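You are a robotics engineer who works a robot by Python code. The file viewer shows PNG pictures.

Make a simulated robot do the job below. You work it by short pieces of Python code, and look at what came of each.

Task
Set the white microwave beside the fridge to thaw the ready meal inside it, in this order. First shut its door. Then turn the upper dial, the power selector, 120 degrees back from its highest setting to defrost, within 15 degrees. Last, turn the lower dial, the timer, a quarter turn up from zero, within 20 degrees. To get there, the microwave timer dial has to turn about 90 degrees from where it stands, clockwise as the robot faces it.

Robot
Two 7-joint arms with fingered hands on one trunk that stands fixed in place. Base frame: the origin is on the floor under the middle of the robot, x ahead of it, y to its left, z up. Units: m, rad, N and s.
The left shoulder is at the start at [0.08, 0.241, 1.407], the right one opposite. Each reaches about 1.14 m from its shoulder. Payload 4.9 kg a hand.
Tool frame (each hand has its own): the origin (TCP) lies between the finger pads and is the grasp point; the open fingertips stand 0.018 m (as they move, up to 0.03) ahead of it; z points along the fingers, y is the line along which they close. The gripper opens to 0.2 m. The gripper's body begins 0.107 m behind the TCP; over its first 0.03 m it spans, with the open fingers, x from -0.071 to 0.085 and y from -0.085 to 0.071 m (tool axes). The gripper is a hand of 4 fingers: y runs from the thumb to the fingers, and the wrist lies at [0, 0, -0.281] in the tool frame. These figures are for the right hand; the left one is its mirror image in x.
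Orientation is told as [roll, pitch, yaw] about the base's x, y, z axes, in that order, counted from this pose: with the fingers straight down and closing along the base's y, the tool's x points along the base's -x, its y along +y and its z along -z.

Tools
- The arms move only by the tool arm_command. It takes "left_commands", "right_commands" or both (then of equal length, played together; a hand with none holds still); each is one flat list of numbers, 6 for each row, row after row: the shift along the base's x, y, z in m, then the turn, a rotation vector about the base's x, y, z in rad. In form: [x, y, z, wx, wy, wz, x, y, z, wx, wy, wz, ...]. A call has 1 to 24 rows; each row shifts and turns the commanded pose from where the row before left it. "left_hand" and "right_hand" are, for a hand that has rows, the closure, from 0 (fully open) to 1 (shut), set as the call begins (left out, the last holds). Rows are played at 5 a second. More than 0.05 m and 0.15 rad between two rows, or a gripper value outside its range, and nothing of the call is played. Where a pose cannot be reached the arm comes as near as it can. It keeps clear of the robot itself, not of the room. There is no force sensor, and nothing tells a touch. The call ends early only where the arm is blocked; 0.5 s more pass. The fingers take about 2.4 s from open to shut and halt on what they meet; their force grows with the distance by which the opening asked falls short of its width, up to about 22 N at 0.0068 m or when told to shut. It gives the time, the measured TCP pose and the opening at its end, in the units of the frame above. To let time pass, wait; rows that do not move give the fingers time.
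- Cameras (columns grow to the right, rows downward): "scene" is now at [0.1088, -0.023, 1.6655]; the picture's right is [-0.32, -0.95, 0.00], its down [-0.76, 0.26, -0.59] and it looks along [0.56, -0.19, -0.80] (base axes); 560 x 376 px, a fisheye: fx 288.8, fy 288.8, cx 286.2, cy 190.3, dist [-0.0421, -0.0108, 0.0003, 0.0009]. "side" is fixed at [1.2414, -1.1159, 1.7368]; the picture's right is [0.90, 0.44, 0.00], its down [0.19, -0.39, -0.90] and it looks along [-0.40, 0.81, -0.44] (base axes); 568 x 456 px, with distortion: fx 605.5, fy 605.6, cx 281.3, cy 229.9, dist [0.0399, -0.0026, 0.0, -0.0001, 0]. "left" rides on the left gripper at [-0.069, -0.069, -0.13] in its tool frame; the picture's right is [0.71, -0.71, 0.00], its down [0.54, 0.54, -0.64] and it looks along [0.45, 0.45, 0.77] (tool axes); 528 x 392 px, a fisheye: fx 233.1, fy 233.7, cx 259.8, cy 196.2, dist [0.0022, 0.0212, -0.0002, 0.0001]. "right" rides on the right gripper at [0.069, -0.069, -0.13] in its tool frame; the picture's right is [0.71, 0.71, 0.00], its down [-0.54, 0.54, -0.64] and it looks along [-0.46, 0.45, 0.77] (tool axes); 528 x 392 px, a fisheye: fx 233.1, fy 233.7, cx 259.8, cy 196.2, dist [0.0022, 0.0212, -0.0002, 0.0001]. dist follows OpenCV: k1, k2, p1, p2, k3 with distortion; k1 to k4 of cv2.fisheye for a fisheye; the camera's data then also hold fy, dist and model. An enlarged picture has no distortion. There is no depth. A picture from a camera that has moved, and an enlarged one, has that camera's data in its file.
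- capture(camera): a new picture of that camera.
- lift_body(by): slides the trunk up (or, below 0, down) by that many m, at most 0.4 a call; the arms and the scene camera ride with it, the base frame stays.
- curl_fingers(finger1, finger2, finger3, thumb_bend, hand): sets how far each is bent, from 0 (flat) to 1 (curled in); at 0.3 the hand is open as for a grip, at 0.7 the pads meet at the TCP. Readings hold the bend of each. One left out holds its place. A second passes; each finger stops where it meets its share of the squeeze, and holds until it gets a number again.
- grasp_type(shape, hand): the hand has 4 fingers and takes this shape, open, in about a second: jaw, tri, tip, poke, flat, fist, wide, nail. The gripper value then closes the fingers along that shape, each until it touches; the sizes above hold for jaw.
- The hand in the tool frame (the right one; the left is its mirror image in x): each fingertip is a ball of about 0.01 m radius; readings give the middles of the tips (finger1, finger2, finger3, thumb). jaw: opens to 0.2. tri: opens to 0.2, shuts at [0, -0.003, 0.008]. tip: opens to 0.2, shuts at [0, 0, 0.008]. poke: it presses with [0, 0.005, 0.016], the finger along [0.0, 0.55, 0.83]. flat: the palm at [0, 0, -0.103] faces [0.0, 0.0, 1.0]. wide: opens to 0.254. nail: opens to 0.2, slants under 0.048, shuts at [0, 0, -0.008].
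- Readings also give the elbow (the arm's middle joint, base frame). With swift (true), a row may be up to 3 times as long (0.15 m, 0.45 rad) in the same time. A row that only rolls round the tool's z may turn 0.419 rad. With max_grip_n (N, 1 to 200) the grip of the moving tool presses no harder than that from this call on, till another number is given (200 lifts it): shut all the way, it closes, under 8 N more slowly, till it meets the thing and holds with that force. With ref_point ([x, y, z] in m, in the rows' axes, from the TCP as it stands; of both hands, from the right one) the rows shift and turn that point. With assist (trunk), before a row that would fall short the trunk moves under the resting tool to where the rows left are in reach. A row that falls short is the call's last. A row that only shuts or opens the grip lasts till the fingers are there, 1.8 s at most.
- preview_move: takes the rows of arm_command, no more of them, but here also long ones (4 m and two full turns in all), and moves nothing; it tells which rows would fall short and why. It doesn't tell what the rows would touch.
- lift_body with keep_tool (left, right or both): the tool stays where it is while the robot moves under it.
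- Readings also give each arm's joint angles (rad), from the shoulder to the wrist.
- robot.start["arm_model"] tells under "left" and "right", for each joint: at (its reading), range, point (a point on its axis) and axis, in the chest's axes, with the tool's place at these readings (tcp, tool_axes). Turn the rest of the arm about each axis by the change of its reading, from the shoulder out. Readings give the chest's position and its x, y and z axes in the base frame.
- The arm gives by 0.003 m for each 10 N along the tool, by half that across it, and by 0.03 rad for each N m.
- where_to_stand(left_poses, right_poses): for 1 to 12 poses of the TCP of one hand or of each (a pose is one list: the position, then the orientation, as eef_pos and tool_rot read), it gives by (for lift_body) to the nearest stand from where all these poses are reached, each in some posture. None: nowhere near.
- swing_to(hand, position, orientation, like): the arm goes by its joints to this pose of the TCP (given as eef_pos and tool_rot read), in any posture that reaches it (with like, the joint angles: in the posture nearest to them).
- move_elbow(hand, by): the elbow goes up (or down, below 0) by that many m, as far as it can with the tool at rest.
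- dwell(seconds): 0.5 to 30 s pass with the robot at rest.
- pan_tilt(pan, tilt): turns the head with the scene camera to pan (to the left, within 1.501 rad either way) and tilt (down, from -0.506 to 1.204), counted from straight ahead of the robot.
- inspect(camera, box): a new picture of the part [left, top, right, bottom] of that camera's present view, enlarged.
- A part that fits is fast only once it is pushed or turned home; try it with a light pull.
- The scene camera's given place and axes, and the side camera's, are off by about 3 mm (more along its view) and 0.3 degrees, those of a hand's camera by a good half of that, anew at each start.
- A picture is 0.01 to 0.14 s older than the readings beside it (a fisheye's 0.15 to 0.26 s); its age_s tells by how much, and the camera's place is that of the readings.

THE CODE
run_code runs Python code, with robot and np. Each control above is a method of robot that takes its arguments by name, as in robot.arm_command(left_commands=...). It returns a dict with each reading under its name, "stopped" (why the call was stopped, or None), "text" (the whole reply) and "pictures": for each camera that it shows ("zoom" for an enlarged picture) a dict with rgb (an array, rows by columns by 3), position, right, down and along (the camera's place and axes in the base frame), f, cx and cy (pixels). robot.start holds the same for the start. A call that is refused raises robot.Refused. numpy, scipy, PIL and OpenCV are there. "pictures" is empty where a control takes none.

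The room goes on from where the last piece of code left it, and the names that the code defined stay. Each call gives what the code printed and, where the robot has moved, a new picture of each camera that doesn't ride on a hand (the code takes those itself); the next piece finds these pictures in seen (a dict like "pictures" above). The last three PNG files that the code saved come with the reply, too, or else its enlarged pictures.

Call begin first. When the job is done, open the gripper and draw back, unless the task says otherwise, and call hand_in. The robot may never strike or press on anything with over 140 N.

Request:
begin()

```text
The code runs in /workdir/runs/start0.
t: 0.0
left_eef_pos: [0.4986, 0.5306, 1.2862]
left_tool_rot: [0.0, 0.001, 0.001]
left_gripper_width: 0.1997
left_shape: jaw
left_bend: [0.3, 0.3, 0.3, 0.3]
left_fingertips: [[-0.1093, 0.0, 0.0082], [-0.0006, 0.1101, 0.008], [0.11, 0.0008, 0.0077], [-0.0006, -0.11, 0.0077]]
left_joint angles: [-0.333, 1.648, 1.241, 2.021, -1.785, -1.833, -0.157]
left_elbow: [0.5136, 0.1312, 1.456]
right_eef_pos: [0.6831, -0.4412, 1.3233]
right_tool_rot: [0.0, 0.001, -0.001]
right_gripper_width: 0.1998
right_shape: jaw
right_bend: [0.3, 0.3, 0.3, 0.3]
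right_fingertips: [[0.1098, 0.0006, 0.008], [0.0003, 0.109, 0.0078], [-0.1092, -0.0003, 0.008], [-0.0003, -0.1098, 0.0074]]
right_joint angles: [-0.464, 1.806, 1.367, 1.599, 1.328, 1.761, 0.389]
right_elbow: [0.4873, -0.0799, 1.5183]
trunk travel left (down, up): [-0.425, 0.415]
chest position: [0.0074, 0.0005, 1.4065]
chest axes: [[1.0, -0.0002, -0.0052], [0.0002, 1.0, -0.0003], [0.0052, 0.0003, 1.0]]
head pan, tilt: [-0.325, 0.93]
at 0 s; pictures: scene, side
```

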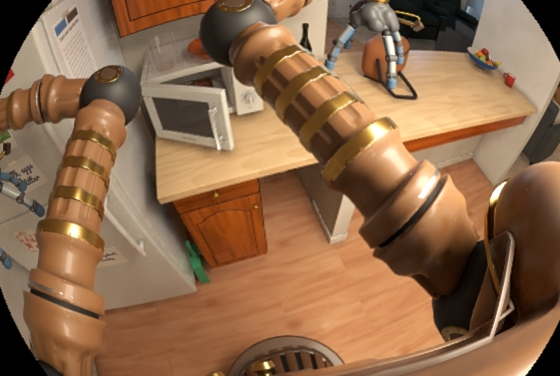

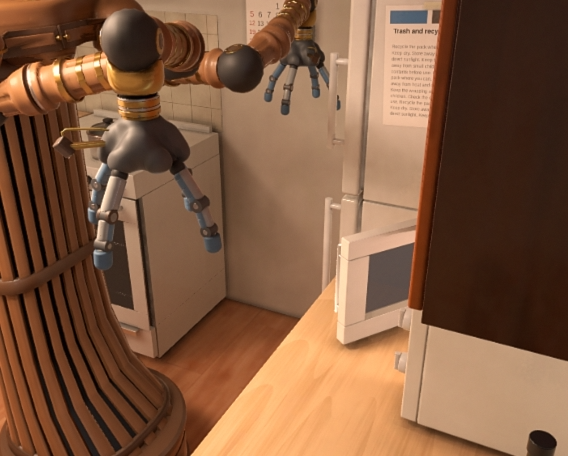

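```python
import json
print({k:(v if k not in('pictures','text') else None) for k,v in robot.start.items()})
for k,p in robot.start['pictures'].items():
    print(k,{a:b for a,b in p.items() if a!='rgb'})
r=robot.inspect(camera='scene',box=[120,20,300,180])
r=robot.inspect(camera='side',box=[300,180,500,400])
r=robot.capture(camera='right')
from PIL import Image
Image.fromarray(r['pictures']['right']['rgb']).save('right.png')
```

```text
{'stopped': None, 'text': None, 't': 0.0, 'left_eef_pos': [0.4986, 0.5306, 1.2862], 'left_tool_rot': [0.0, 0.001, 0.001], 'left_gripper_width': 0.1997, 'left_shape': 'jaw', 'left_bend': [0.3, 0.3, 0.3, 0.3], 'left_fingertips': [[-0.1093, 0.0, 0.0082], [-0.0006, 0.1101, 0.008], [0.11, 0.0008, 0.0077], [-0.0006, -0.11, 0.0077]], 'left_joint angles': [-0.333, 1.648, 1.241, 2.021, -1.785, -1.833, -0.157], 'left_elbow': [0.5136, 0.1312, 1.456], 'right_eef_pos': [0.6831, -0.4412, 1.3233], 'right_tool_rot': [0.0, 0.001, -0.001], 'right_gripper_width': 0.1998, 'right_shape': 'jaw', 'right_bend': [0.3, 0.3, 0.3, 0.3], 'right_fingertips': [[0.1098, 0.0006, 0.008], [0.0003, 0.109, 0.0078], [-0.1092, -0.0003, 0.008], [-0.0003, -0.1098, 0.0074]], 'right_joint angles': [-0.464, 1.806, 1.367, 1.599, 1.328, 1.761, 0.389], 'right_elbow': [0.4873, -0.0799, 1.5183], 'trunk travel left (down, up)': [-0.425, 0.415], 'chest position': [0.0074, 0.0005, 1.4065], 'chest axes': [[1.0, -0.0002, -0.0052], [0.0002, 1.0, -0.0003], [0.0052, 0.0003, 1.0]], 'head pan, tilt': [-0.325, 0.93], 'pictures': None, 'arm_model': {'left': {'at': [-0.33406, 1.64707, 1.24075, 2.02144, -1.78495, -1.83207, -0.15691], 'range': [[-1.8675, 1.8675], [-1.15192, 2.16421], [-2.56563, 2.56563], [0.03491, 2.56563], [-2.86234, 2.86234], [-2.00713, 2.00713], [-3.00197, 3.00197]], 'point': [[0.072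, 0.2405, 0.1109], [0.0726, 0.2405, 0.0006], [0.1989, 0.1966, 0.0115], [0.5055, 0.1316, 0.0503], [0.5255, 0.2617, 0.0932], [0.4824, 0.5295, 0.1653], [0.4831, 0.5295, 0.0953]], 'axis': [[-0.0052, -0.0003, 1.0], [-0.3279, -0.9447, -0.002], [-0.9415, 0.327, -0.081], [-0.1793, -0.2828, 0.9423], [0.1533, -0.9541, -0.2572], [0.9877, 0.1562, 0.0093], [-0.0094, -0.0003, 1.0]], 'slides': [False, False, False, False, False, False, False], 'tcp': [0.4851, 0.5296, -0.1154], 'tool_axes': [[-1.0, 0.0001, -0.0094], [0.0001, 1.0, 0.0003], [0.0094, 0.0003, -1.0]]}, 'right': {'at': [-0.46513, 1.80676, 1.36642, 1.59942, 1.32854, 1.76104, 0.38973], 'range': [[-1.8675, 1.8675], [-1.15192, 2.16421], [-2.56563, 2.56563], [0.03491, 2.56563], [-2.86234, 2.86234], [-2.00713, 2.00713], [-3.00197, 3.00197]], 'point': [[0.072, -0.2414, 0.1108], [0.0726, -0.2414, 0.0005], [0.189, -0.1829, 0.0324], [0.4771, -0.0835, 0.1153], [0.5624, -0.1866, 0.1508], [0.6665, -0.4416, 0.2048], [0.6672, -0.4416, 0.1348]], 'axis': [[0.0052, 0.0003, -1.0], [0.4485, -0.8938, 0.0021], [0.8678, 0.436, 0.2384], [0.3006, -0.0784, -0.9505], [0.3707, -0.9086, 0.1922], [0.9252, 0.3794, 0.009], [0.0095, 0.0004, -1.0]], 'slides': [False, False, False, False, False, False, False], 'tcp': [0.6692, -0.4415, -0.0759], 'tool_axes': [[-1.0, 0.0007, -0.0095], [0.0006, 1.0, 0.0004], [0.0095, 0.0004, -1.0]]}}}
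scene {'position': array([ 0.1088, -0.023 ,  1.6655]), 'right': array([-0.3192, -0.9477,  0.002 ]), 'down': array([-0.7625,  0.2556, -0.5944]), 'along': array([ 0.5628, -0.1913, -0.8042]), 'f': 288.8, 'cx': 286.2, 'cy': 190.3, 'fy': 288.8, 'dist': array([-0.0421, -0.0108,  0.0003,  0.0009]), 'model': 'fisheye', 'age_s': 0.231}
right {'position': array([ 0.6149, -0.5087,  1.4532]), 'right': array([-7.062e-01,  7.080e-01,  5.000e-04]), 'down': array([0.5437, 0.5418, 0.6411]), 'along': array([ 0.4536,  0.453 , -0.7675]), 'f': 233.1, 'cx': 259.8, 'cy': 196.2, 'fy': 233.7, 'dist': array([ 0.0022,  0.0212, -0.0002,  0.0001]), 'model': 'fisheye', 'age_s': 0.236}
left {'position': array([0.5688, 0.4615, 1.4141]), 'right': array([-0.7071, -0.7071,  0.0009]), 'down': array([-0.5415,  0.5423,  0.6424]), 'along': array([-0.4548,  0.4538, -0.7663]), 'f': 233.1, 'cx': 259.8, 'cy': 196.2, 'fy': 233.7, 'dist': array([ 0.0022,  0.0212, -0.0002,  0.0001]), 'model': 'fisheye', 'age_s': 0.259}
side {'position': array([ 1.2414, -1.1159,  1.7368]), 'right': array([0.8964, 0.4432, 0.    ]), 'down': array([ 0.1946, -0.3935, -0.8985]), 'along': array([-0.3982,  0.8054, -0.439 ]), 'f': 605.5, 'cx': 281.3, 'cy': 229.9, 'fy': 605.6, 'dist': array([ 0.0399, -0.0026,  0.    , -0.0001,  0.    ]), 'model': 'radial', 'age_s': 0.041}
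at 0 s; pictures: right.png
```

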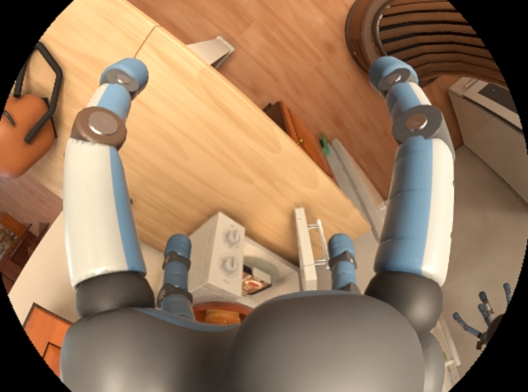

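```python
import cv2
from scipy.spatial.transform import Rotation as Rot
np.set_printoptions(precision=4,suppress=True)
def save(p,name,scale=1):
    im=Image.fromarray(p['rgb'])
    if scale!=1: im=im.resize((int(im.width*scale),int(im.height*scale)),Image.LANCZOS)
    im.save(name)
def zoom(cam,box,name):
    r=robot.inspect(camera=cam,box=box); p=r['pictures']['zoom']; save(p,name); return p
def ray(p,u,v):
    fx=p['f'];fy=p.get('fy',fx)
    x=(u-p['cx'])/fx;y=(v-p['cy'])/fy
    m=p.get('model')
    if m=='fisheye':
        td=np.hypot(x,y);t=td;k=p['dist']
        for i in range(30):
            t=td/(1+k[0]*t**2+k[1]*t**4+k[2]*t**6+k[3]*t**8)
        d=np.array([np.sin(t)*x/max(td,1e-9),np.sin(t)*y/max(td,1e-9),np.cos(t)])
    elif m=='radial':
        q=cv2.undistortPoints(np.array([[[x,y]]],float),np.eye(3),np.array(p['dist']))[0,0]
        d=np.array([q[0],q[1],1])
    else: d=np.array([x,y,1])
    d=d[0]*np.array(p['right'])+d[1]*np.array(p['down'])+d[2]*np.array(p['along'])
    return np.array(p['position']),d/np.linalg.norm(d)
def proj(p,X):
    d=np.array(X)-p['position'];c=np.array([d@p['right'],d@p['down'],d@p['along']])
    fx=p['f'];fy=p.get('fy',fx);m=p.get('model')
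    if m=='fisheye':
        r=np.hypot(c[0],c[1]);t=np.arctan2(r,c[2]);k=p['dist']
        td=t*(1+k[0]*t**2+k[1]*t**4+k[2]*t**6+k[3]*t**8);x,y=c[0]/r*td,c[1]/r*td
    else:
        x,y=c[0]/c[2],c[1]/c[2]
        if m=='radial':
            k=p['dist'];r2=x*x+y*y;s=1+k[0]*r2+k[1]*r2*r2;x*=s;y*=s
    return np.array([p['cx']+fx*x,p['cy']+fy*y])
def tri(*obs):
    A=np.zeros((3,3));b=np.zeros(3);R=[]
    for p,u,v in obs:
        o,d=ray(p,u,v);M=np.eye(3)-np.outer(d,d);A+=M;b+=M@o;R.append((o,M))
    X=np.linalg.solve(A,b)
    return X,np.array([np.linalg.norm(M@(X-o)) for o,M in R])
def onplane(p,u,v,ax,val):
    o,d=ray(p,u,v);return o+d*(val-o[ax])/d[ax]
zs=zoom('scene',[120,20,300,180],'a.png')
zd=zoom('side',[300,190,480,400],'b.png')
zr=zoom('right',[170,190,350,330],'c.png')
for z in (zs,zd,zr):print({a:(b if a!='rgb' else b.shape) for a,b in z.items()})
```

```text
{'position': array([ 0.1088, -0.023 ,  1.6655]), 'right': array([-0.3192, -0.9477,  0.002 ]), 'down': array([-0.7625,  0.2556, -0.5944]), 'along': array([ 0.5628, -0.1913, -0.8042]), 'f': 652.1, 'cx': 523.6, 'cy': 559.7, 'age_s': 0.231, 'rgb': (560, 560, 3)}
{'position': array([ 1.2414, -1.1159,  1.7368]), 'right': array([0.8964, 0.4432, 0.    ]), 'down': array([ 0.1946, -0.3935, -0.8985]), 'along': array([-0.3982,  0.8054, -0.439 ]), 'f': 1310.1, 'cx': 49.7, 'cy': 86.1, 'age_s': 0.041, 'rgb': (453, 568, 3)}
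{'position': array([ 0.6149, -0.5087,  1.4532]), 'right': array([-0.7062,  0.708 ,  0.0005]), 'down': array([0.5437, 0.5418, 0.6411]), 'along': array([ 0.4536,  0.453 , -0.7675]), 'f': 575.9, 'cx': 263.0, 'cy': 76.2, 'age_s': 0.236, 'rgb': (528, 528, 3)}
at 0 s; pictures: a.png, b.png, c.png
```

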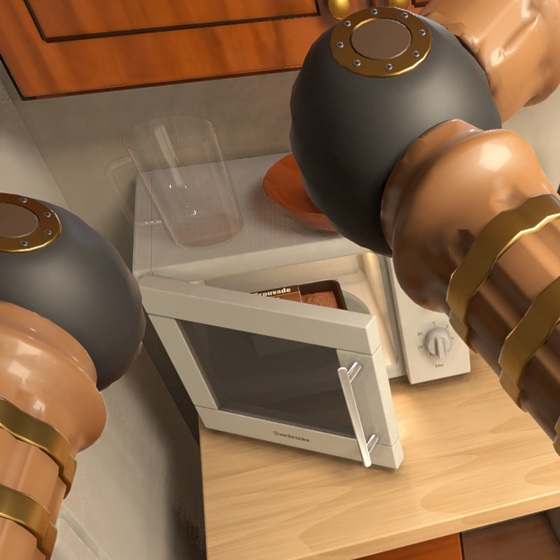

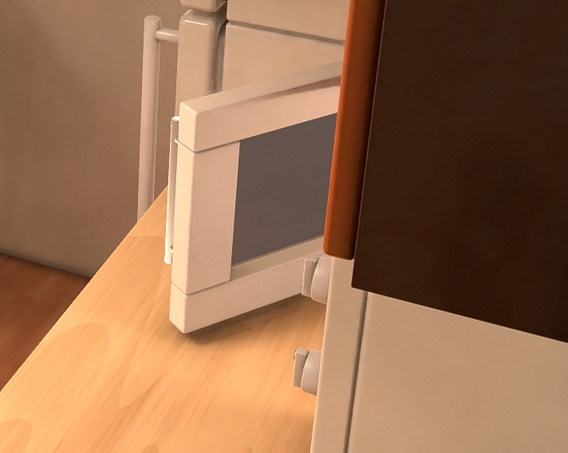

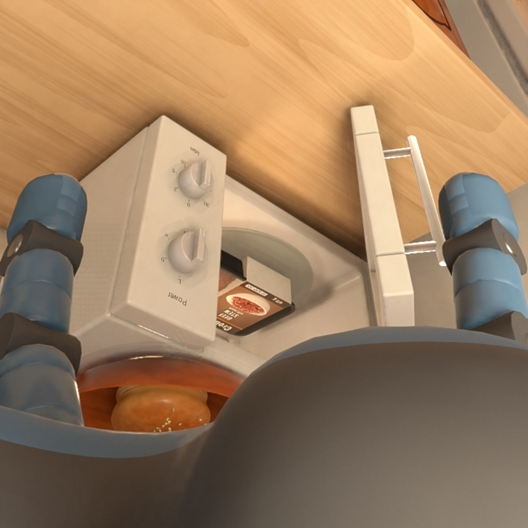

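```python
print('low dial',tri((zs,438,347),(zd,299,368),(zr,203,176)))
print('up dial',tri((zd,308,277),(zr,196,249)))
print('panel bottom right',tri((zs,470,372),(zr,163,116)))
print('door bottom free inner',tri((zs,402,462),(zd,184,333),(zr,351,108)))
print('door bottom free outer',tri((zs,397,469),(zd,169,319),(zr,372,105)))
print('door top free inner',tri((zs,377,315),(zd,196,113),(zr,383,294)))
print('door top free outer',tri((zs,364,327),(zd,181,103),(zr,413,292)))
print('handle bottom',tri((zs,367,465),(zd,168,262),(zr,412,138)))
print('handle top',tri((zs,341,370),(zd,175,119),(zr,444,264)))
for z in (0.9,0.92,0.94):
  print(z,onplane(zs,210,559,2,z),onplane(zs,200,432,2,z),onplane(zs,559,505,2,z))
```

```text
low dial (array([ 1.0302, -0.1878,  1.0087]), array([0.0034, 0.0029, 0.0045]))
up dial (array([ 1.029 , -0.1937,  1.1103]), array([0.0022, 0.0022]))
panel bottom right (array([ 1.0607, -0.2417,  0.9236]), array([0.003, 0.003]))
door bottom free inner (array([ 0.8823, -0.0785,  0.921 ]), array([0.005 , 0.003 , 0.0054]))
door bottom free outer (array([ 0.8611, -0.0674,  0.9258]), array([0.0024, 0.0018, 0.0029]))
door top free inner (array([ 0.8831, -0.0851,  1.178 ]), array([0.0014, 0.0018, 0.001 ]))
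door top free outer (array([ 0.8626, -0.0659,  1.1764]), array([0.0011, 0.0013, 0.0016]))
handle bottom (array([ 0.8419, -0.0244,  0.9658]), array([0.0017, 0.0014, 0.0026]))
handle top (array([ 0.8435, -0.0249,  1.136 ]), array([0.0021, 0.0025, 0.0034]))
0.9 [0.7911 0.2284 0.9   ] [1.0763 0.2314 0.9   ] [ 0.7273 -0.2911  0.9   ]
0.92 [0.7733 0.2218 0.92  ] [1.051  0.2248 0.92  ] [ 0.7112 -0.2841  0.92  ]
0.94 [0.7555 0.2152 0.94  ] [1.0257 0.2181 0.94  ] [ 0.695  -0.2771  0.94  ]
at 0 s; pictures: none, as the robot has not moved
```

```python
r=robot.pan_tilt(pan=0.5,tilt=0.6)
p1=robot.capture(camera='scene')['pictures']['scene'];save(p1,'a.png',1.6)
pl=robot.capture(camera='left')['pictures']['left'];save(pl,'b.png',1.6)
r=robot.pan_tilt(pan=-0.3,tilt=0.5)
p2=robot.capture(camera='scene')['pictures']['scene'];save(p2,'c.png',1.6)
R0=np.diag([-1.,1,-1])
def rpy2R(a): return Rot.from_euler('xyz',a).as_matrix()@R0
def R2rpy(R): return Rot.from_matrix(R@R0.T).as_euler('xyz')
def Rfwd(phi,pitch=0,yaw=0):
    # tool z along +x; phi: roll about +x (clockwise as robot faces), 0 = right camera on top
    z=np.array([1.,0,0]);up=np.array([0,0,1.]);s=np.cross(z,up)
    x=(up+s)/np.sqrt(2);y=np.cross(z,x)
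    R=np.stack([x,y,z],1)
    return Rot.from_euler('z',yaw).as_matrix()@Rot.from_euler('y',pitch).as_matrix()@Rot.from_euler('x',phi).as_matrix()@R
print(Rfwd(0),Rfwd(0)@np.array([.069,-.069,-.13]))
```

```text
[[ 0.      0.      1.    ]
 [-0.7071 -0.7071  0.    ]
 [ 0.7071 -0.7071  0.    ]] [-0.13    0.      0.0976]
at 3 s; pictures: scene, side, a.png, b.png, c.png
```

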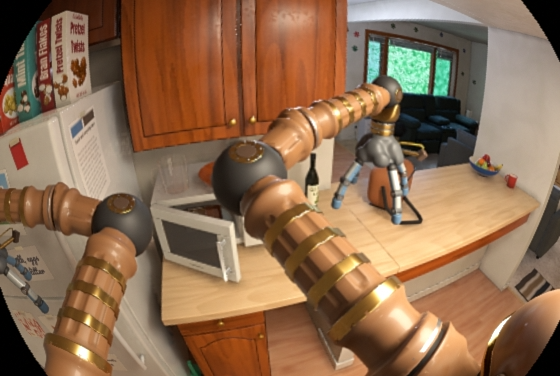

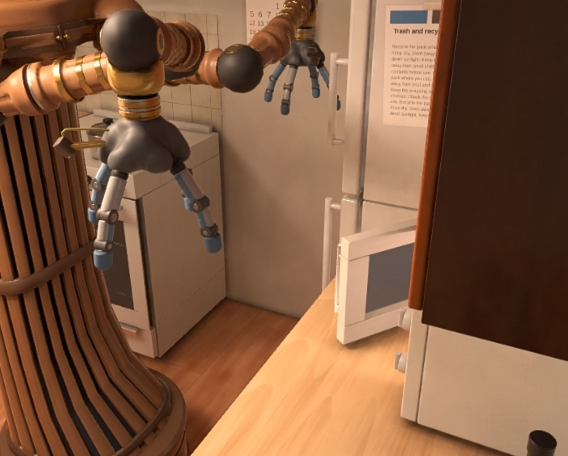

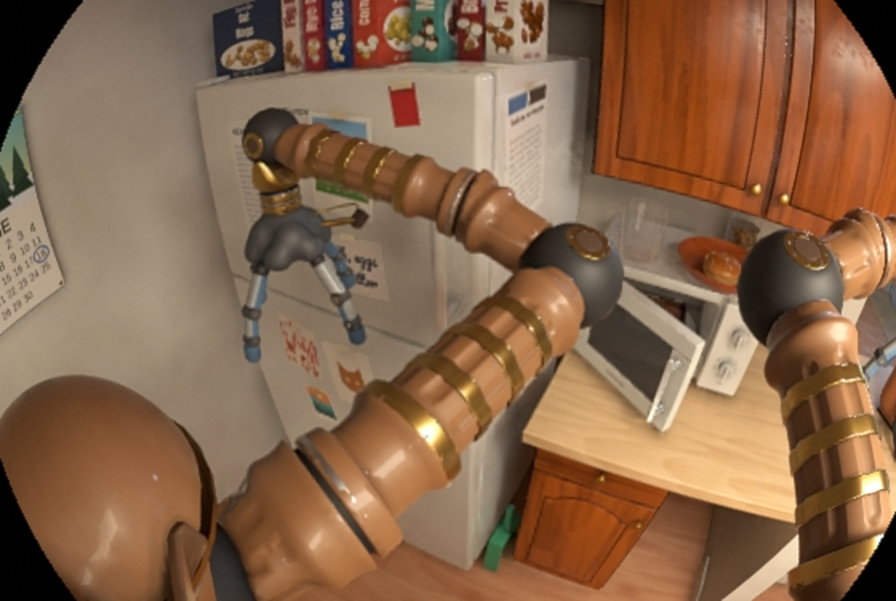

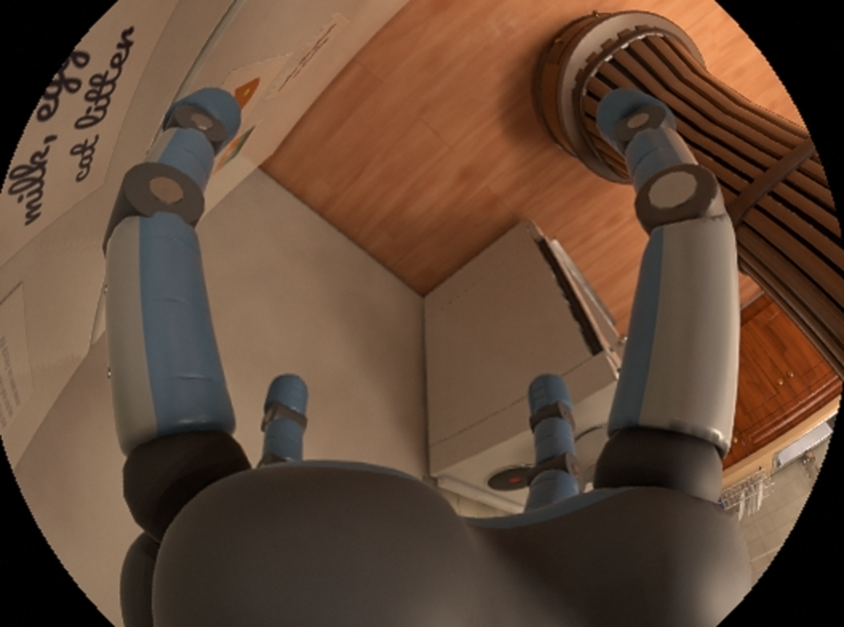

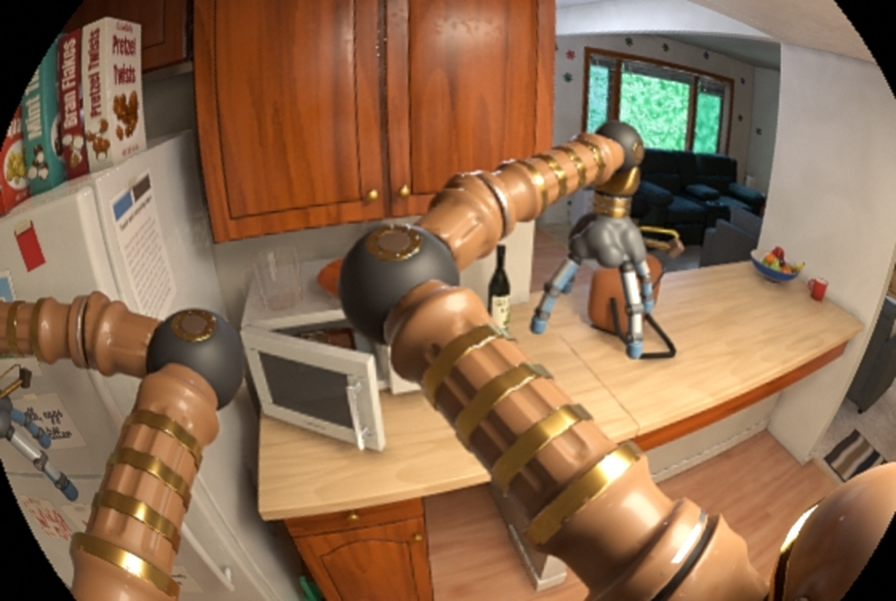

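```python
from scipy.optimize import least_squares
AM=robot.start['arm_model']
S=robot.dwell(seconds=0.5)
def fk(q,hand='right',st=None,dz=0):
    st=st or S;m=AM[hand];R=np.eye(3);t=np.zeros(3);pts=[]
    for i in range(7):
        a=np.array(m['axis'][i]);a=a/np.linalg.norm(a);p=np.array(m['point'][i]);pts.append(R@p+t)
        Ri=Rot.from_rotvec(a*(q[i]-m['at'][i])).as_matrix()
        t=R@(p-Ri@p)+t;R=R@Ri
    C=np.array(st['chest axes']).T;c=np.array(st['chest position'])+[0,0,dz]
    return C@(R@m['tcp']+t)+c,C@R@np.array(m['tool_axes']).T,np.array([C@p+c for p in pts])
print(fk(S['right_joint angles'])[:2],S['right_eef_pos'])
rng=np.array(AM['right']['range'])
def ik(P,R,q0,dz=0,w=0.002):
    def f(q):
        p,r,_=fk(q,dz=dz);return np.r_[p-P,0.3*Rot.from_matrix(r@R.T).as_rotvec(),w*(q-q0)]
    s=least_squares(f,np.clip(q0,rng[:,0]+.03,rng[:,1]-.03),bounds=(rng[:,0]+.02,rng[:,1]-.02))
    return s.x,np.linalg.norm(s.fun[:6])
rs=np.random.RandomState(0)
for dz in (0,-0.2):
  for k in range(10):
    q0=rs.uniform(rng[:,0],rng[:,1])*0.7
    q,e=ik(np.array([1.03,-.19,1.01]),Rfwd(0,0.15),q0,dz)
    if e<0.003: print(dz,q.round(2),round(e,4),'elbow',fk(q,dz=dz)[2][3].round(2))
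print(robot.where_to_stand(right_poses=[[1.04,-.19,1.01,*R2rpy(Rfwd(0))],[1.04,-.19,1.11,*R2rpy(Rfwd(0))],[0.75,-.19,1.11,*R2rpy(Rfwd(0))]])['text'])
```

```text
(array([ 0.6759, -0.4415,  1.3267]), array([[-1.0001,  0.0026,  0.0029],
       [ 0.0027,  1.    , -0.0001],
       [-0.0029, -0.0001, -1.0001]])) [0.6832, -0.4412, 1.3232]
0 [-0.68  0.8   1.25  1.17  0.56 -0.39  1.  ] 0.0 elbow [ 0.36 -0.06  1.11]
0 [-0.1   0.52  0.05  1.17 -0.24 -0.28  2.57] 0.0001 elbow [ 0.34 -0.22  1.04]
0 [-0.18  0.53  0.18  1.17 -0.15 -0.28  2.41] 0.0001 elbow [ 0.34 -0.2   1.04]
0 [-0.43  0.59  0.62  1.17  0.18 -0.28  1.85] 0.0 elbow [ 0.34 -0.15  1.05]
0 [ 0.43  0.67 -0.94  1.17 -0.61 -0.45 -2.77] 0.0 elbow [ 0.36 -0.34  1.07]
0 [-0.71  0.89  1.41  1.17  0.61 -0.45  0.8 ] 0.0001 elbow [ 0.37 -0.04  1.13]
0 [-0.51  0.62  0.77  1.17 -2.84  0.29 -1.51] 0.0002 elbow [ 0.34 -0.13  1.06]
0 [ 0.48  0.73 -1.08  1.17 -0.62 -0.49 -2.64] 0.0001 elbow [ 0.37 -0.35  1.09]
0 [ 0.56  1.09 -1.72  1.17 -0.54 -0.71 -2.06] 0.0001 elbow [ 0.43 -0.42  1.19]
0 [-0.51  0.62  0.78  1.17 -2.84  0.29 -1.51] 0.0001 elbow [ 0.34 -0.13  1.06]
-0.2 [-0.46  1.94  2.55  1.48  0.14 -0.8  -0.31] 0.0 elbow [ 0.48 -0.07  1.34]
-0.2 [ 0.56  0.93 -1.1   1.48 -0.15 -0.78 -2.98] 0.0001 elbow [ 0.41 -0.41  0.95]
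-0.2 [-0.43  0.7   0.55  1.48 -0.07 -0.68  2.07] 0.0001 elbow [ 0.38 -0.13  0.89]
-0.2 [-0.54  0.76  0.74  1.48 -0.05 -0.67  1.91] 0.0001 elbow [ 0.38 -0.1   0.9 ]
-0.2 [-0.61  0.81  0.88  1.48 -0.03 -0.67  1.78] 0.0001 elbow [ 0.38 -0.07  0.92]
-0.2 [-0.8   1.24  1.53  1.48  0.09 -0.68  0.98] 0.0001 elbow [0.4  0.03 1.06]
by: -0.3
at 4 s; pictures: scene, side
```

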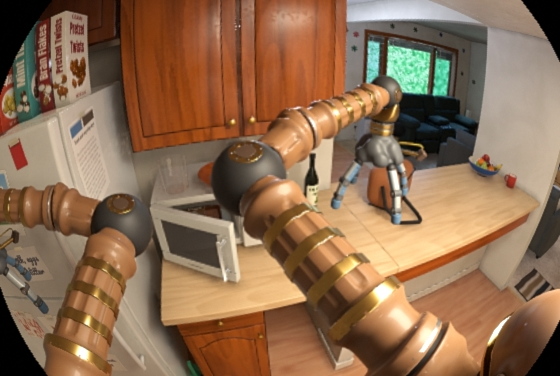

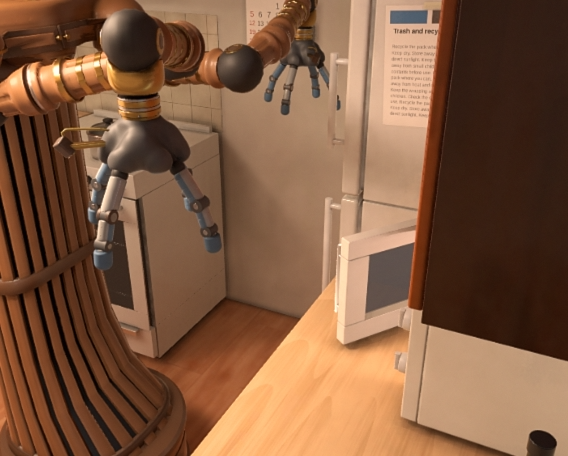

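```python
def pose(st=None,hand='right'):
    st=st or S
    return np.array(st[hand+'_eef_pos']),rpy2R(st[hand+'_tool_rot'])
def rows_to(P0,Ra,P,R,step=0.03,astep=0.1):
    w=Rot.from_matrix(R@Ra.T).as_rotvec();d=np.array(P)-P0
    n=int(max(1,np.ceil(np.linalg.norm(d)/step),np.ceil(np.linalg.norm(w)/astep)))
    return [list(np.r_[d/n,w/n]) for _ in range(n)]
def flat(rows): return [float(x) for r in rows for x in r]
def brief(st=None):
    st=st or S
    print('t',st['t'],'pos',st['right_eef_pos'],'rot',st['right_tool_rot'],'w',st['right_gripper_width'],'q',st['right_joint angles'],'elb',st['right_elbow'],'stopped',st['stopped'])
def play(rows,**kw):
    global S
    for i in range(0,len(rows),24):
        S=robot.arm_command(right_commands=flat(rows[i:i+24]),**kw)
        if S['stopped']: print(S['text']);break
    brief();return S
def move(P,R=None,step=0.03,astep=0.1,**kw):
    P0,Ra=pose()
    return play(rows_to(P0,Ra,P,Ra if R is None else R,step,astep),**kw)
P0,Ra=pose()
Pt=np.array([0.76,-0.30,1.17]);Rt=Rfwd(0,0.1)
rows=rows_to(P0,Ra,Pt,Rt,astep=0.13);print(len(rows),Rot.from_matrix(Rt@Ra.T).as_rotvec())
print(robot.preview_move(right_commands=flat(rows))['text'])
q=np.array(S['right_joint angles']);P=P0.copy();R=Ra.copy()
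for r in rows:
    P=P+r[:3];R=Rot.from_rotvec(r[3:]).as_matrix()@R;q,e=ik(P,R,q)
    print(q.round(2),round(e,4),fk(q)[2][3].round(2),(R[:,2]).round(2))
```

```text
20 [-1.6592 -0.6861  1.8358]
right hand would fall short: row 17, 18, 19, 20 (row 17: joint 5 at its end (1 is at the shoulder); short by 0.01 m and 0.105 rad; another posture of the arm reaches the last pose; with assist the robot looks for a place from which the rows are in reach)
right fingertips at the last pose, as now bent (base frame): [[0.773, -0.376, 1.247], [0.758, -0.376, 1.093], [0.758, -0.222, 1.093], [0.773, -0.221, 1.247]]
[-0.52  1.77  1.35  1.64  1.36  1.68  0.32] 0.0 [ 0.48 -0.06  1.5 ] [ 0.04 -0.08 -1.  ]
[-0.59  1.73  1.33  1.7   1.39  1.61  0.23] 0.0 [ 0.47 -0.03  1.49] [ 0.08 -0.16 -0.98]
[-0.65  1.69  1.31  1.76  1.43  1.53  0.15] 0.0 [ 0.46 -0.01  1.47] [ 0.13 -0.23 -0.96]
[-0.71  1.65  1.3   1.83  1.48  1.45  0.06] 0.0 [0.44 0.02 1.45] [ 0.19 -0.29 -0.94]
[-0.76  1.6   1.3   1.89  1.54  1.38 -0.04] 0.0 [0.43 0.04 1.43] [ 0.25 -0.35 -0.9 ]
[-0.82  1.56  1.3   1.95  1.61  1.31 -0.14] 0.0 [0.42 0.06 1.41] [ 0.32 -0.4  -0.86]
[-0.87  1.5   1.31  2.01  1.7   1.25 -0.24] 0.0 [0.4  0.07 1.39] [ 0.38 -0.43 -0.82]
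[-0.91  1.44  1.32  2.07  1.8   1.19 -0.34] 0.0 [0.38 0.09 1.36] [ 0.45 -0.46 -0.76]
[-0.96  1.38  1.33  2.12  1.91  1.15 -0.45] 0.0 [0.37 0.1  1.33] [ 0.52 -0.48 -0.71]
[-0.99  1.3   1.34  2.17  2.04  1.12 -0.56] 0.0 [0.35 0.1  1.3 ] [ 0.59 -0.48 -0.65]
[-1.02  1.22  1.36  2.21  2.18  1.1  -0.66] 0.0 [0.33 0.1  1.26] [ 0.65 -0.48 -0.59]
[-1.05  1.12  1.38  2.24  2.32  1.09 -0.75] 0.0 [0.32 0.09 1.22] [ 0.71 -0.46 -0.53]
[-1.08  1.02  1.39  2.27  2.46  1.08 -0.83] 0.0 [0.3  0.08 1.18] [ 0.77 -0.43 -0.46]
[-1.1   0.92  1.41  2.29  2.61  1.08 -0.89] 0.0 [0.28 0.06 1.14] [ 0.83 -0.4  -0.4 ]
[-1.12  0.8   1.43  2.3   2.75  1.07 -0.95] 0.0 [0.26 0.04 1.1 ] [ 0.87 -0.35 -0.34]
[-0.95  0.37  1.09  2.3   2.84  1.14 -0.62] 0.0005 [ 0.21 -0.12  1.  ] [ 0.91 -0.29 -0.28]
[ 1.13  0.36 -1.27  2.29  2.84  1.19 -0.01] 0.0094 [ 0.19 -0.38  0.99] [ 0.95 -0.23 -0.23]
[ 1.3   0.94 -1.75  2.27  2.84  1.19  0.57] 0.0074 [ 0.22 -0.57  1.14] [ 0.97 -0.16 -0.18]
[ 1.33  1.   -1.79  2.26  2.84  1.06  0.55] 0.0 [ 0.21 -0.59  1.16] [ 0.99 -0.08 -0.14]
[ 1.36  1.03 -1.84  2.23  2.78  0.93  0.54] 0.0 [ 0.2  -0.6   1.17] [ 1.   0.  -0.1]
at 4 s; pictures: scene, side
```

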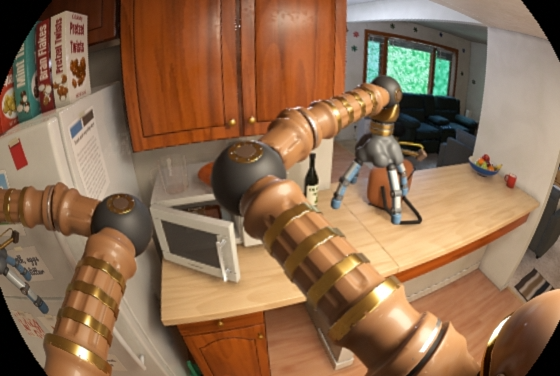

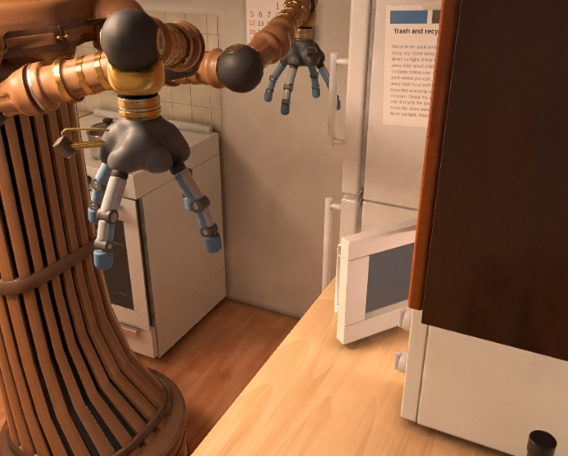

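```python
q0=np.array(S['right_joint angles'])
for Pt in (np.array([0.72,-0.36,1.2]),np.array([0.70,-0.42,1.25])):
  for seed in ([-0.3,0.5,0.7,2.1,0,-1,1.6],[-0.5,1.0,1.2,2.1,0,-1,1.0]):
    q1,e=ik(Pt,Rt,np.array(seed));print('Q',q1.round(2),e)
    for s in np.linspace(0,1,9):
        p,r,pts=fk(q0+(q1-q0)*s);print(p.round(2),'elb',pts[3].round(2),'wr',pts[5].round(2))
```

```text
Q [-0.36  0.06  0.7   2.32  0.41 -0.96  2.04] 1.3811586832016324e-05
[ 0.68 -0.44  1.33] elb [ 0.49 -0.08  1.52] wr [ 0.68 -0.44  1.61]
[ 0.62 -0.58  1.3 ] elb [ 0.5  -0.08  1.43] wr [ 0.66 -0.44  1.54]
[ 0.57 -0.68  1.35] elb [ 0.5  -0.09  1.33] wr [ 0.65 -0.44  1.49]
[ 0.55 -0.71  1.44] elb [ 0.47 -0.1   1.24] wr [ 0.62 -0.44  1.44]
[ 0.59 -0.68  1.52] elb [ 0.44 -0.12  1.16] wr [ 0.6  -0.43  1.39]
[ 0.65 -0.6   1.54] elb [ 0.38 -0.15  1.08] wr [ 0.56 -0.41  1.35]
[ 0.72 -0.5   1.49] elb [ 0.31 -0.18  1.03] wr [ 0.53 -0.4   1.31]
[ 0.75 -0.42  1.36] elb [ 0.23 -0.21  0.98] wr [ 0.49 -0.38  1.27]
[ 0.72 -0.36  1.2 ] elb [ 0.14 -0.25  0.96] wr [ 0.44 -0.36  1.23]
Q [-0.96  0.92  1.77  2.32  0.45 -1.38  1.11] 1.9408634948565146e-05
[ 0.68 -0.44  1.33] elb [ 0.49 -0.08  1.52] wr [ 0.68 -0.44  1.61]
[ 0.66 -0.52  1.27] elb [ 0.48 -0.05  1.47] wr [ 0.68 -0.42  1.53]
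[ 0.64 -0.59  1.26] elb [ 0.48 -0.03  1.42] wr [ 0.66 -0.39  1.46]
[ 0.64 -0.64  1.29] elb [ 0.46 -0.    1.37] wr [ 0.64 -0.38  1.39]
[ 0.66 -0.64  1.33] elb [0.44 0.01 1.31] wr [ 0.61 -0.36  1.34]
[ 0.7  -0.6   1.35] elb [0.41 0.03 1.26] wr [ 0.57 -0.36  1.29]
[ 0.74 -0.53  1.33] elb [0.38 0.03 1.22] wr [ 0.53 -0.35  1.26]
[ 0.75 -0.44  1.28] elb [0.35 0.03 1.17] wr [ 0.49 -0.36  1.24]
[ 0.72 -0.36  1.2 ] elb [0.31 0.02 1.13] wr [ 0.44 -0.36  1.23]
Q [-0.28  0.21  0.82  2.36  0.55 -1.19  1.9 ] 1.3166310375294309e-05
[ 0.68 -0.44  1.33] elb [ 0.49 -0.08  1.52] wr [ 0.68 -0.44  1.61]
[ 0.62 -0.59  1.3 ] elb [ 0.5  -0.09  1.43] wr [ 0.66 -0.45  1.54]
[ 0.57 -0.7   1.35] elb [ 0.5  -0.1   1.35] wr [ 0.64 -0.46  1.49]
[ 0.54 -0.74  1.44] elb [ 0.49 -0.11  1.26] wr [ 0.61 -0.47  1.44]
[ 0.56 -0.72  1.52] elb [ 0.46 -0.13  1.18] wr [ 0.57 -0.47  1.4 ]
[ 0.62 -0.65  1.56] elb [ 0.41 -0.16  1.11] wr [ 0.54 -0.46  1.37]
[ 0.69 -0.56  1.51] elb [ 0.35 -0.19  1.05] wr [ 0.5  -0.45  1.34]
[ 0.72 -0.48  1.4 ] elb [ 0.28 -0.21  1.01] wr [ 0.46 -0.44  1.31]
[ 0.7  -0.42  1.25] elb [ 0.2  -0.24  0.98] wr [ 0.42 -0.42  1.28]
Q [-0.73  0.91  1.63  2.36  0.42 -1.57  1.2 ] 1.6603011834843323e-05
[ 0.68 -0.44  1.33] elb [ 0.49 -0.08  1.52] wr [ 0.68 -0.44  1.61]
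[ 0.65 -0.55  1.28] elb [ 0.49 -0.07  1.47] wr [ 0.67 -0.43  1.54]
[ 0.62 -0.64  1.29] elb [ 0.49 -0.05  1.42] wr [ 0.65 -0.43  1.47]
[ 0.61 -0.69  1.34] elb [ 0.48 -0.04  1.37] wr [ 0.62 -0.42  1.42]
[ 0.63 -0.7   1.4 ] elb [ 0.46 -0.03  1.32] wr [ 0.59 -0.42  1.37]
[ 0.67 -0.66  1.42] elb [ 0.45 -0.02  1.27] wr [ 0.55 -0.42  1.33]
[ 0.71 -0.58  1.41] elb [ 0.42 -0.02  1.22] wr [ 0.51 -0.42  1.3 ]
[ 0.73 -0.5   1.34] elb [ 0.4  -0.03  1.17] wr [ 0.47 -0.42  1.29]
[ 0.7  -0.42  1.25] elb [ 0.37 -0.04  1.13] wr [ 0.42 -0.42  1.28]
at 4 s; pictures: none, as the robot has not moved
```

```python
Pt=np.array([0.74,-0.35,1.2])
q1,e=ik(Pt,Rt,np.array([-0.6,0.7,1.3,2.28,0.45,-1.2,1.3]));print(q1)
S=robot.swing_to(hand='right',position=list(map(float,Pt)),orientation=list(map(float,R2rpy(Rt))),like=list(map(float,q1)))
brief()
S=robot.pan_tilt(pan=-0.1,tilt=0.6)
pr=robot.capture(camera='right')['pictures']['right'];save(pr,'a.png',1.6)
zs2=zoom('scene',[200,110,380,270],'b.png')
```

```text
[-1.0082  0.6638  1.6306  2.2828  0.4493 -1.2081  1.3813]
t 10.4 pos [0.74, -0.3494, 1.1999] rot [-1.431, 0.78, 1.668] w 0.1998 q [-0.939, 1.044, 1.799, 2.299, 0.408, -1.389, 0.997] elb [0.3361, 0.0477, 1.1752] stopped None
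at 12 s; pictures: scene, side, a.png, b.png
```

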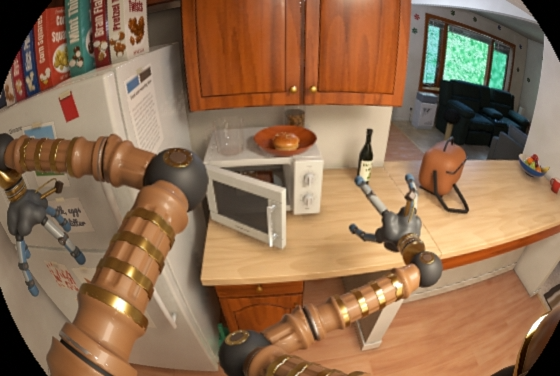

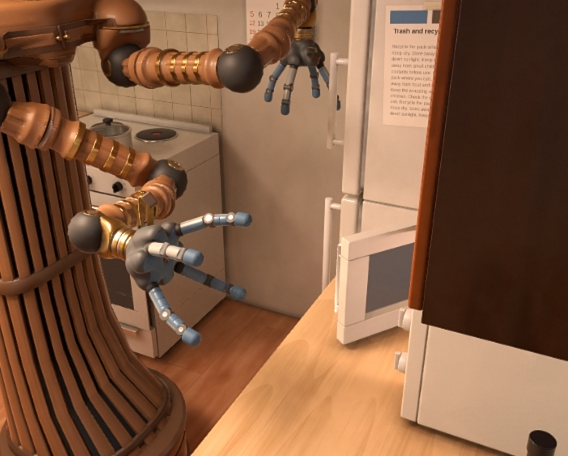

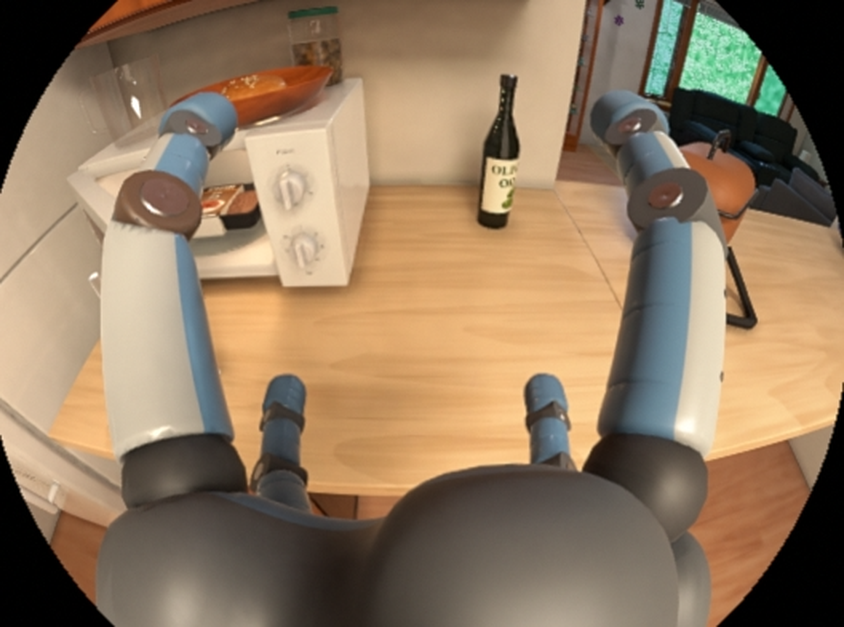

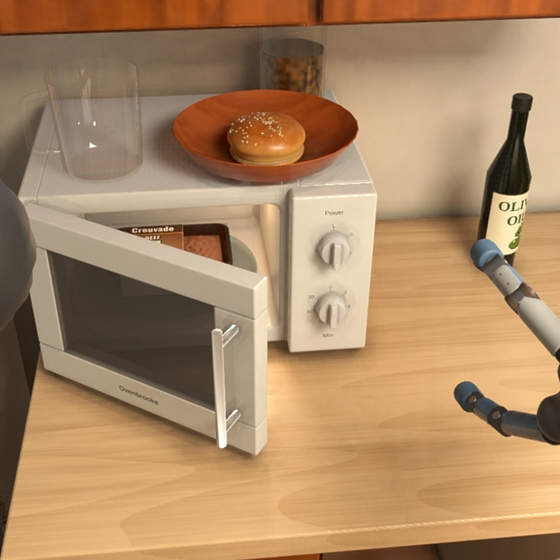

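```python
zr2=zoom('right',[145,85,225,185],'a.png')
zs3=zoom('scene',[280,155,340,220],'b.png')
zr3=zoom('right',[90,70,240,200],'c.png')
```

```text
at 12 s; pictures: a.png, b.png, c.png
```

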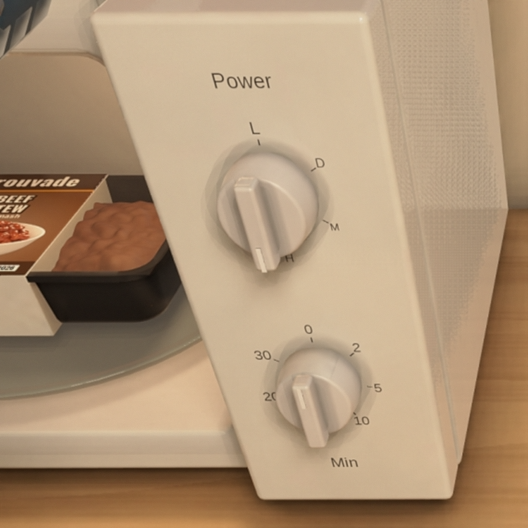

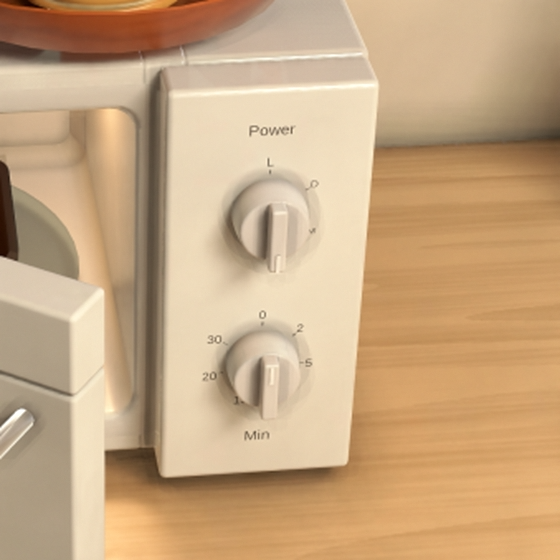

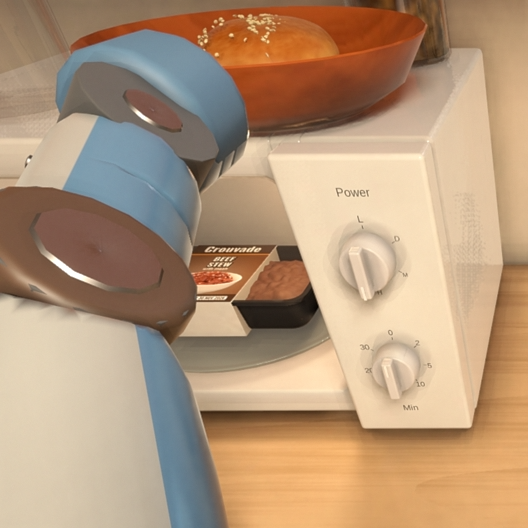

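```python
for n,a,b in [('ubar top',(244,185),(279,210)),('ubar bot',(264,272),(277,271)),('lbar top',(302,384),(272,363)),('lbar bot',(317,446),(269,418)),
 ('pBL',(259,498),(163,476)),('pBR',(452,498),(346,465)),('pTL',(95,14),(169,92)),('pTR',(368,14),(377,84)),('L',(259,142),(270,172)),('0',(311,340),(262,324)),('5',(370,387),(301,362)),('D',(313,169),(307,189)),('30',(277,360),(225,343)),('2',(352,354),(294,334))]:
    print(n,*tri((zr2,*a),(zs3,*b)))
print('door')
print(onplane(zs2,43,366,2,0.925),onplane(zs2,257,456,2,0.925),onplane(zs2,254,287,2,1.18),onplane(zs2,267,277,2,1.18),onplane(zs2,27,203,2,1.18))
print(tri((zs2,255,287),(zd,181,103)),tri((zs2,257,456),(zd,169,319)),tri((zs2,222,445),(zd,168,262)),tri((zs2,217,333),(zd,175,119)))
```

```text
ubar top [ 1.0256 -0.1882  1.1211] [0.0011 0.0011]
ubar bot [ 1.0216 -0.1881  1.0852] [0.0005 0.0005]
lbar top [ 1.0257 -0.189   1.0236] [0.0013 0.0013]
lbar bot [ 1.0236 -0.1886  0.9878] [0.0015 0.0015]
pBL [ 1.0557 -0.1347  0.925 ] [0.0016 0.0016]
pBR [ 1.0589 -0.2428  0.922 ] [0.0017 0.0017]
pTL [ 1.0606 -0.1347  1.174 ] [0.0013 0.0013]
pTR [ 1.0578 -0.2426  1.1747] [0.0015 0.0015]
L [ 1.0548 -0.1882  1.1264] [0.0011 0.0011]
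0 [ 1.0546 -0.188   1.0292] [0.0013 0.0013]
5 [ 1.0556 -0.2115  1.0008] [0.0013 0.0013]
D [ 1.0545 -0.2084  1.1149] [0.0011 0.0011]
30 [ 1.0557 -0.168   1.0169] [0.0013 0.0013]
2 [ 1.055  -0.2064  1.0209] [0.0013 0.0013]
door
[1.0549 0.2156 0.925 ] [ 0.8548 -0.0685  0.925 ] [ 0.8555 -0.0668  1.18  ] [ 0.873  -0.0824  1.18  ] [1.0649 0.1988 1.18  ]
(array([ 0.8613, -0.0678,  1.1768]), array([0.0009, 0.0009])) (array([ 0.858 , -0.067 ,  0.9247]), array([0.0027, 0.0027])) (array([ 0.8397, -0.0247,  0.9652]), array([0.0012, 0.0012])) (array([ 0.8399, -0.0243,  1.1344]), array([0.0012, 0.0012]))
at 12 s; pictures: none, as the robot has not moved
```

```python
play([[0]*6]*3,right_hand=1.0,max_grip_n=8)
Rp=Rfwd(0,0.12,np.radians(-15))
P0,Ra=pose()
A=np.array([0.77,-0.12,1.13]);B=np.array([0.80,0.065,1.10])
rows=rows_to(P0,Ra,A,Rfwd(0,0.12,0))+rows_to(A,Rfwd(0,0.12,0),B,Rp)
print(len(rows),robot.preview_move(right_commands=flat(rows))['text'])
print(S['right_fingertips'],S['right_bend'])
```

```text
t 17.4 pos [0.7401, -0.3493, 1.1999] rot [-1.431, 0.78, 1.668] w 0.0373 q [-0.939, 1.044, 1.799, 2.299, 0.408, -1.389, 0.997] elb [0.3361, 0.0477, 1.1752] stopped None
16 every row is in reach
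right fingertips at the last pose, as now bent (base frame): [[0.806, 0.043, 1.118], [0.802, 0.045, 1.08], [0.811, 0.081, 1.08], [0.815, 0.081, 1.118]]
[[0.0284, -0.0001, 0.0085], [0.0001, 0.0276, 0.0085], [-0.029, 0.0004, 0.0091], [-0.0002, -0.0301, 0.0083]] [0.62, 0.62, 0.62, 0.62]
at 18 s; pictures: scene, side
```

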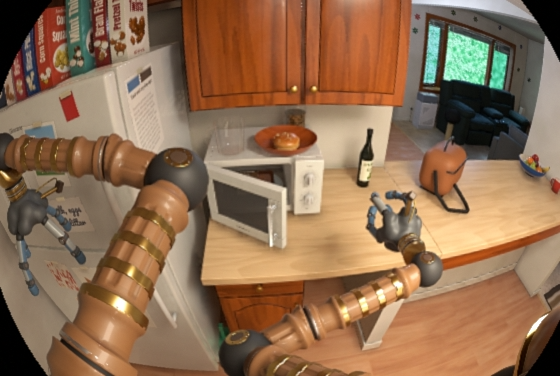

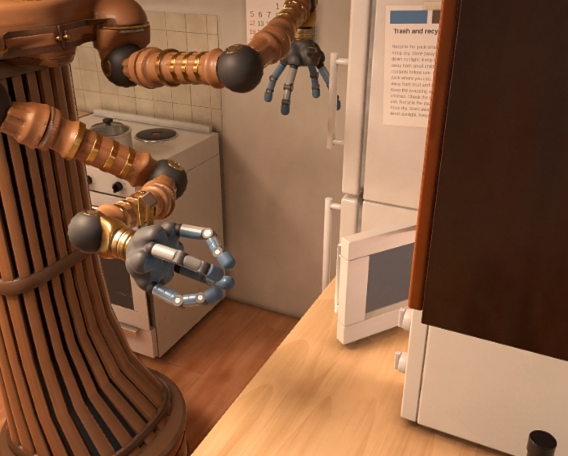

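```python
S=robot.dwell(seconds=0.5);print(S['right_fingertips'],S['right_bend'])
move(A,Rfwd(0,0.12,0))
move(B,Rp)
pr=robot.capture(camera='right')['pictures']['right'];save(pr,'a.png',1.6)
print(S['right_fingertips'],S['right_bend'])
```

```text
[[0.0108, 0.0004, 0.0115], [0.0, 0.0115, 0.0114], [-0.0115, 0.0002, 0.0117], [-0.0002, -0.0109, 0.0103]] [0.68, 0.68, 0.68, 0.7]
t 21.7 pos [0.7699, -0.1208, 1.1293] rot [-1.396, 0.778, 1.693] w 0.0002 q [-1.415, 1.162, 1.946, 2.138, 0.447, -0.819, 0.801] elb [0.1782, 0.1528, 1.2169] stopped None
t 23.6 pos [0.7998, 0.0661, 1.0996] rot [-1.402, 0.779, 1.434] w 0.0002 q [-1.585, 1.1, 1.733, 1.66, 0.611, 0.115, 0.677] elb [0.1118, 0.1547, 1.1988] stopped None
[[0.0102, 0.0004, 0.0103], [-0.0001, 0.0099, 0.0109], [-0.01, 0.0004, 0.0099], [-0.0004, -0.0108, 0.0085]] [0.69, 0.68, 0.69, 0.7]
at 24 s; pictures: scene, side, a.png
```

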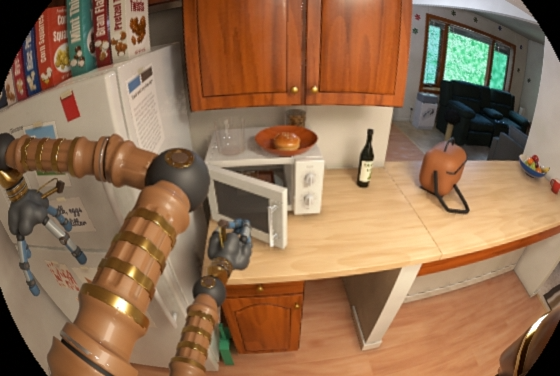

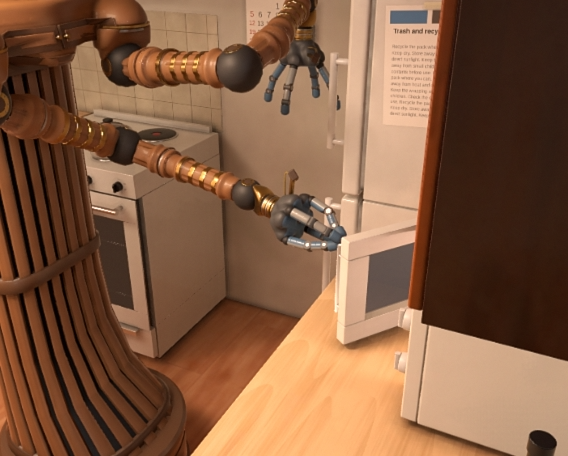

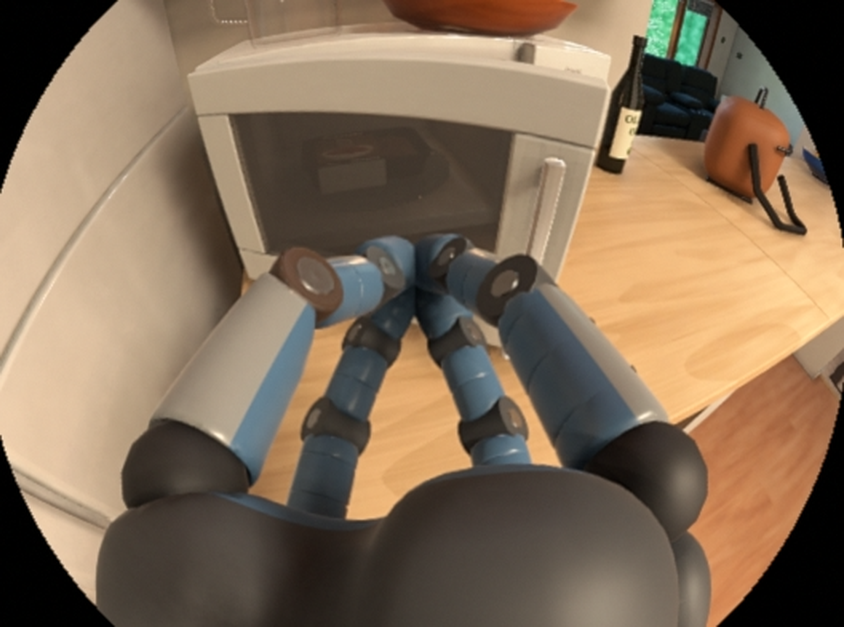

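```python
def doorpose(a,r=0.21,z=1.085,extra=0):
    a=np.radians(a);yaw=np.radians(-15)*min(1,max(a,0)/np.radians(35))*0.5+np.radians(-7.5)
    R=Rfwd(0,0.12,yaw)
    c=np.array([1.057-r*np.sin(a),0.213-r*np.cos(a),z])
    return c+(extra-0.021)*R[:,2],R
P,R=doorpose(35,extra=-0.025)
move(P,R,step=0.02)
rows=[];Pc,Rc=pose()
for a in np.arange(35,7.9,-3):
    P,R=doorpose(a);rows+=rows_to(Pc,Rc,P,R,step=0.007);Pc,Rc=P,R
print(len(rows),robot.preview_move(right_commands=flat(rows[:24]))['text'])
play(rows)
pr=robot.capture(camera='right')['pictures']['right'];save(pr,'a.png',1.6)
zs4=zoom('scene',[190,110,350,270],'b.png')
```

```text
t 25.2 pos [0.8912, 0.0534, 1.0915] rot [-1.406, 0.784, 1.422] w 0.0002 q [-1.344, 1.056, 1.593, 1.412, 0.611, 0.162, 0.698] elb [0.2068, 0.1291, 1.1883] stopped None
22 every row is in reach
right fingertips at the last pose, as now bent (base frame): [[1.018, -0.002, 1.093], [1.017, -0.002, 1.079], [1.018, 0.012, 1.079], [1.019, 0.012, 1.094]]
t 30.8 pos [1.0082, 0.0063, 1.0862] rot [-1.397, 0.773, 1.529] w 0.0002 q [-1.025, 1.063, 1.477, 1.164, 0.607, 0.017, 0.693] elb [0.3179, 0.0715, 1.1932] stopped None
at 31 s; pictures: scene, side, a.png, b.png
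```

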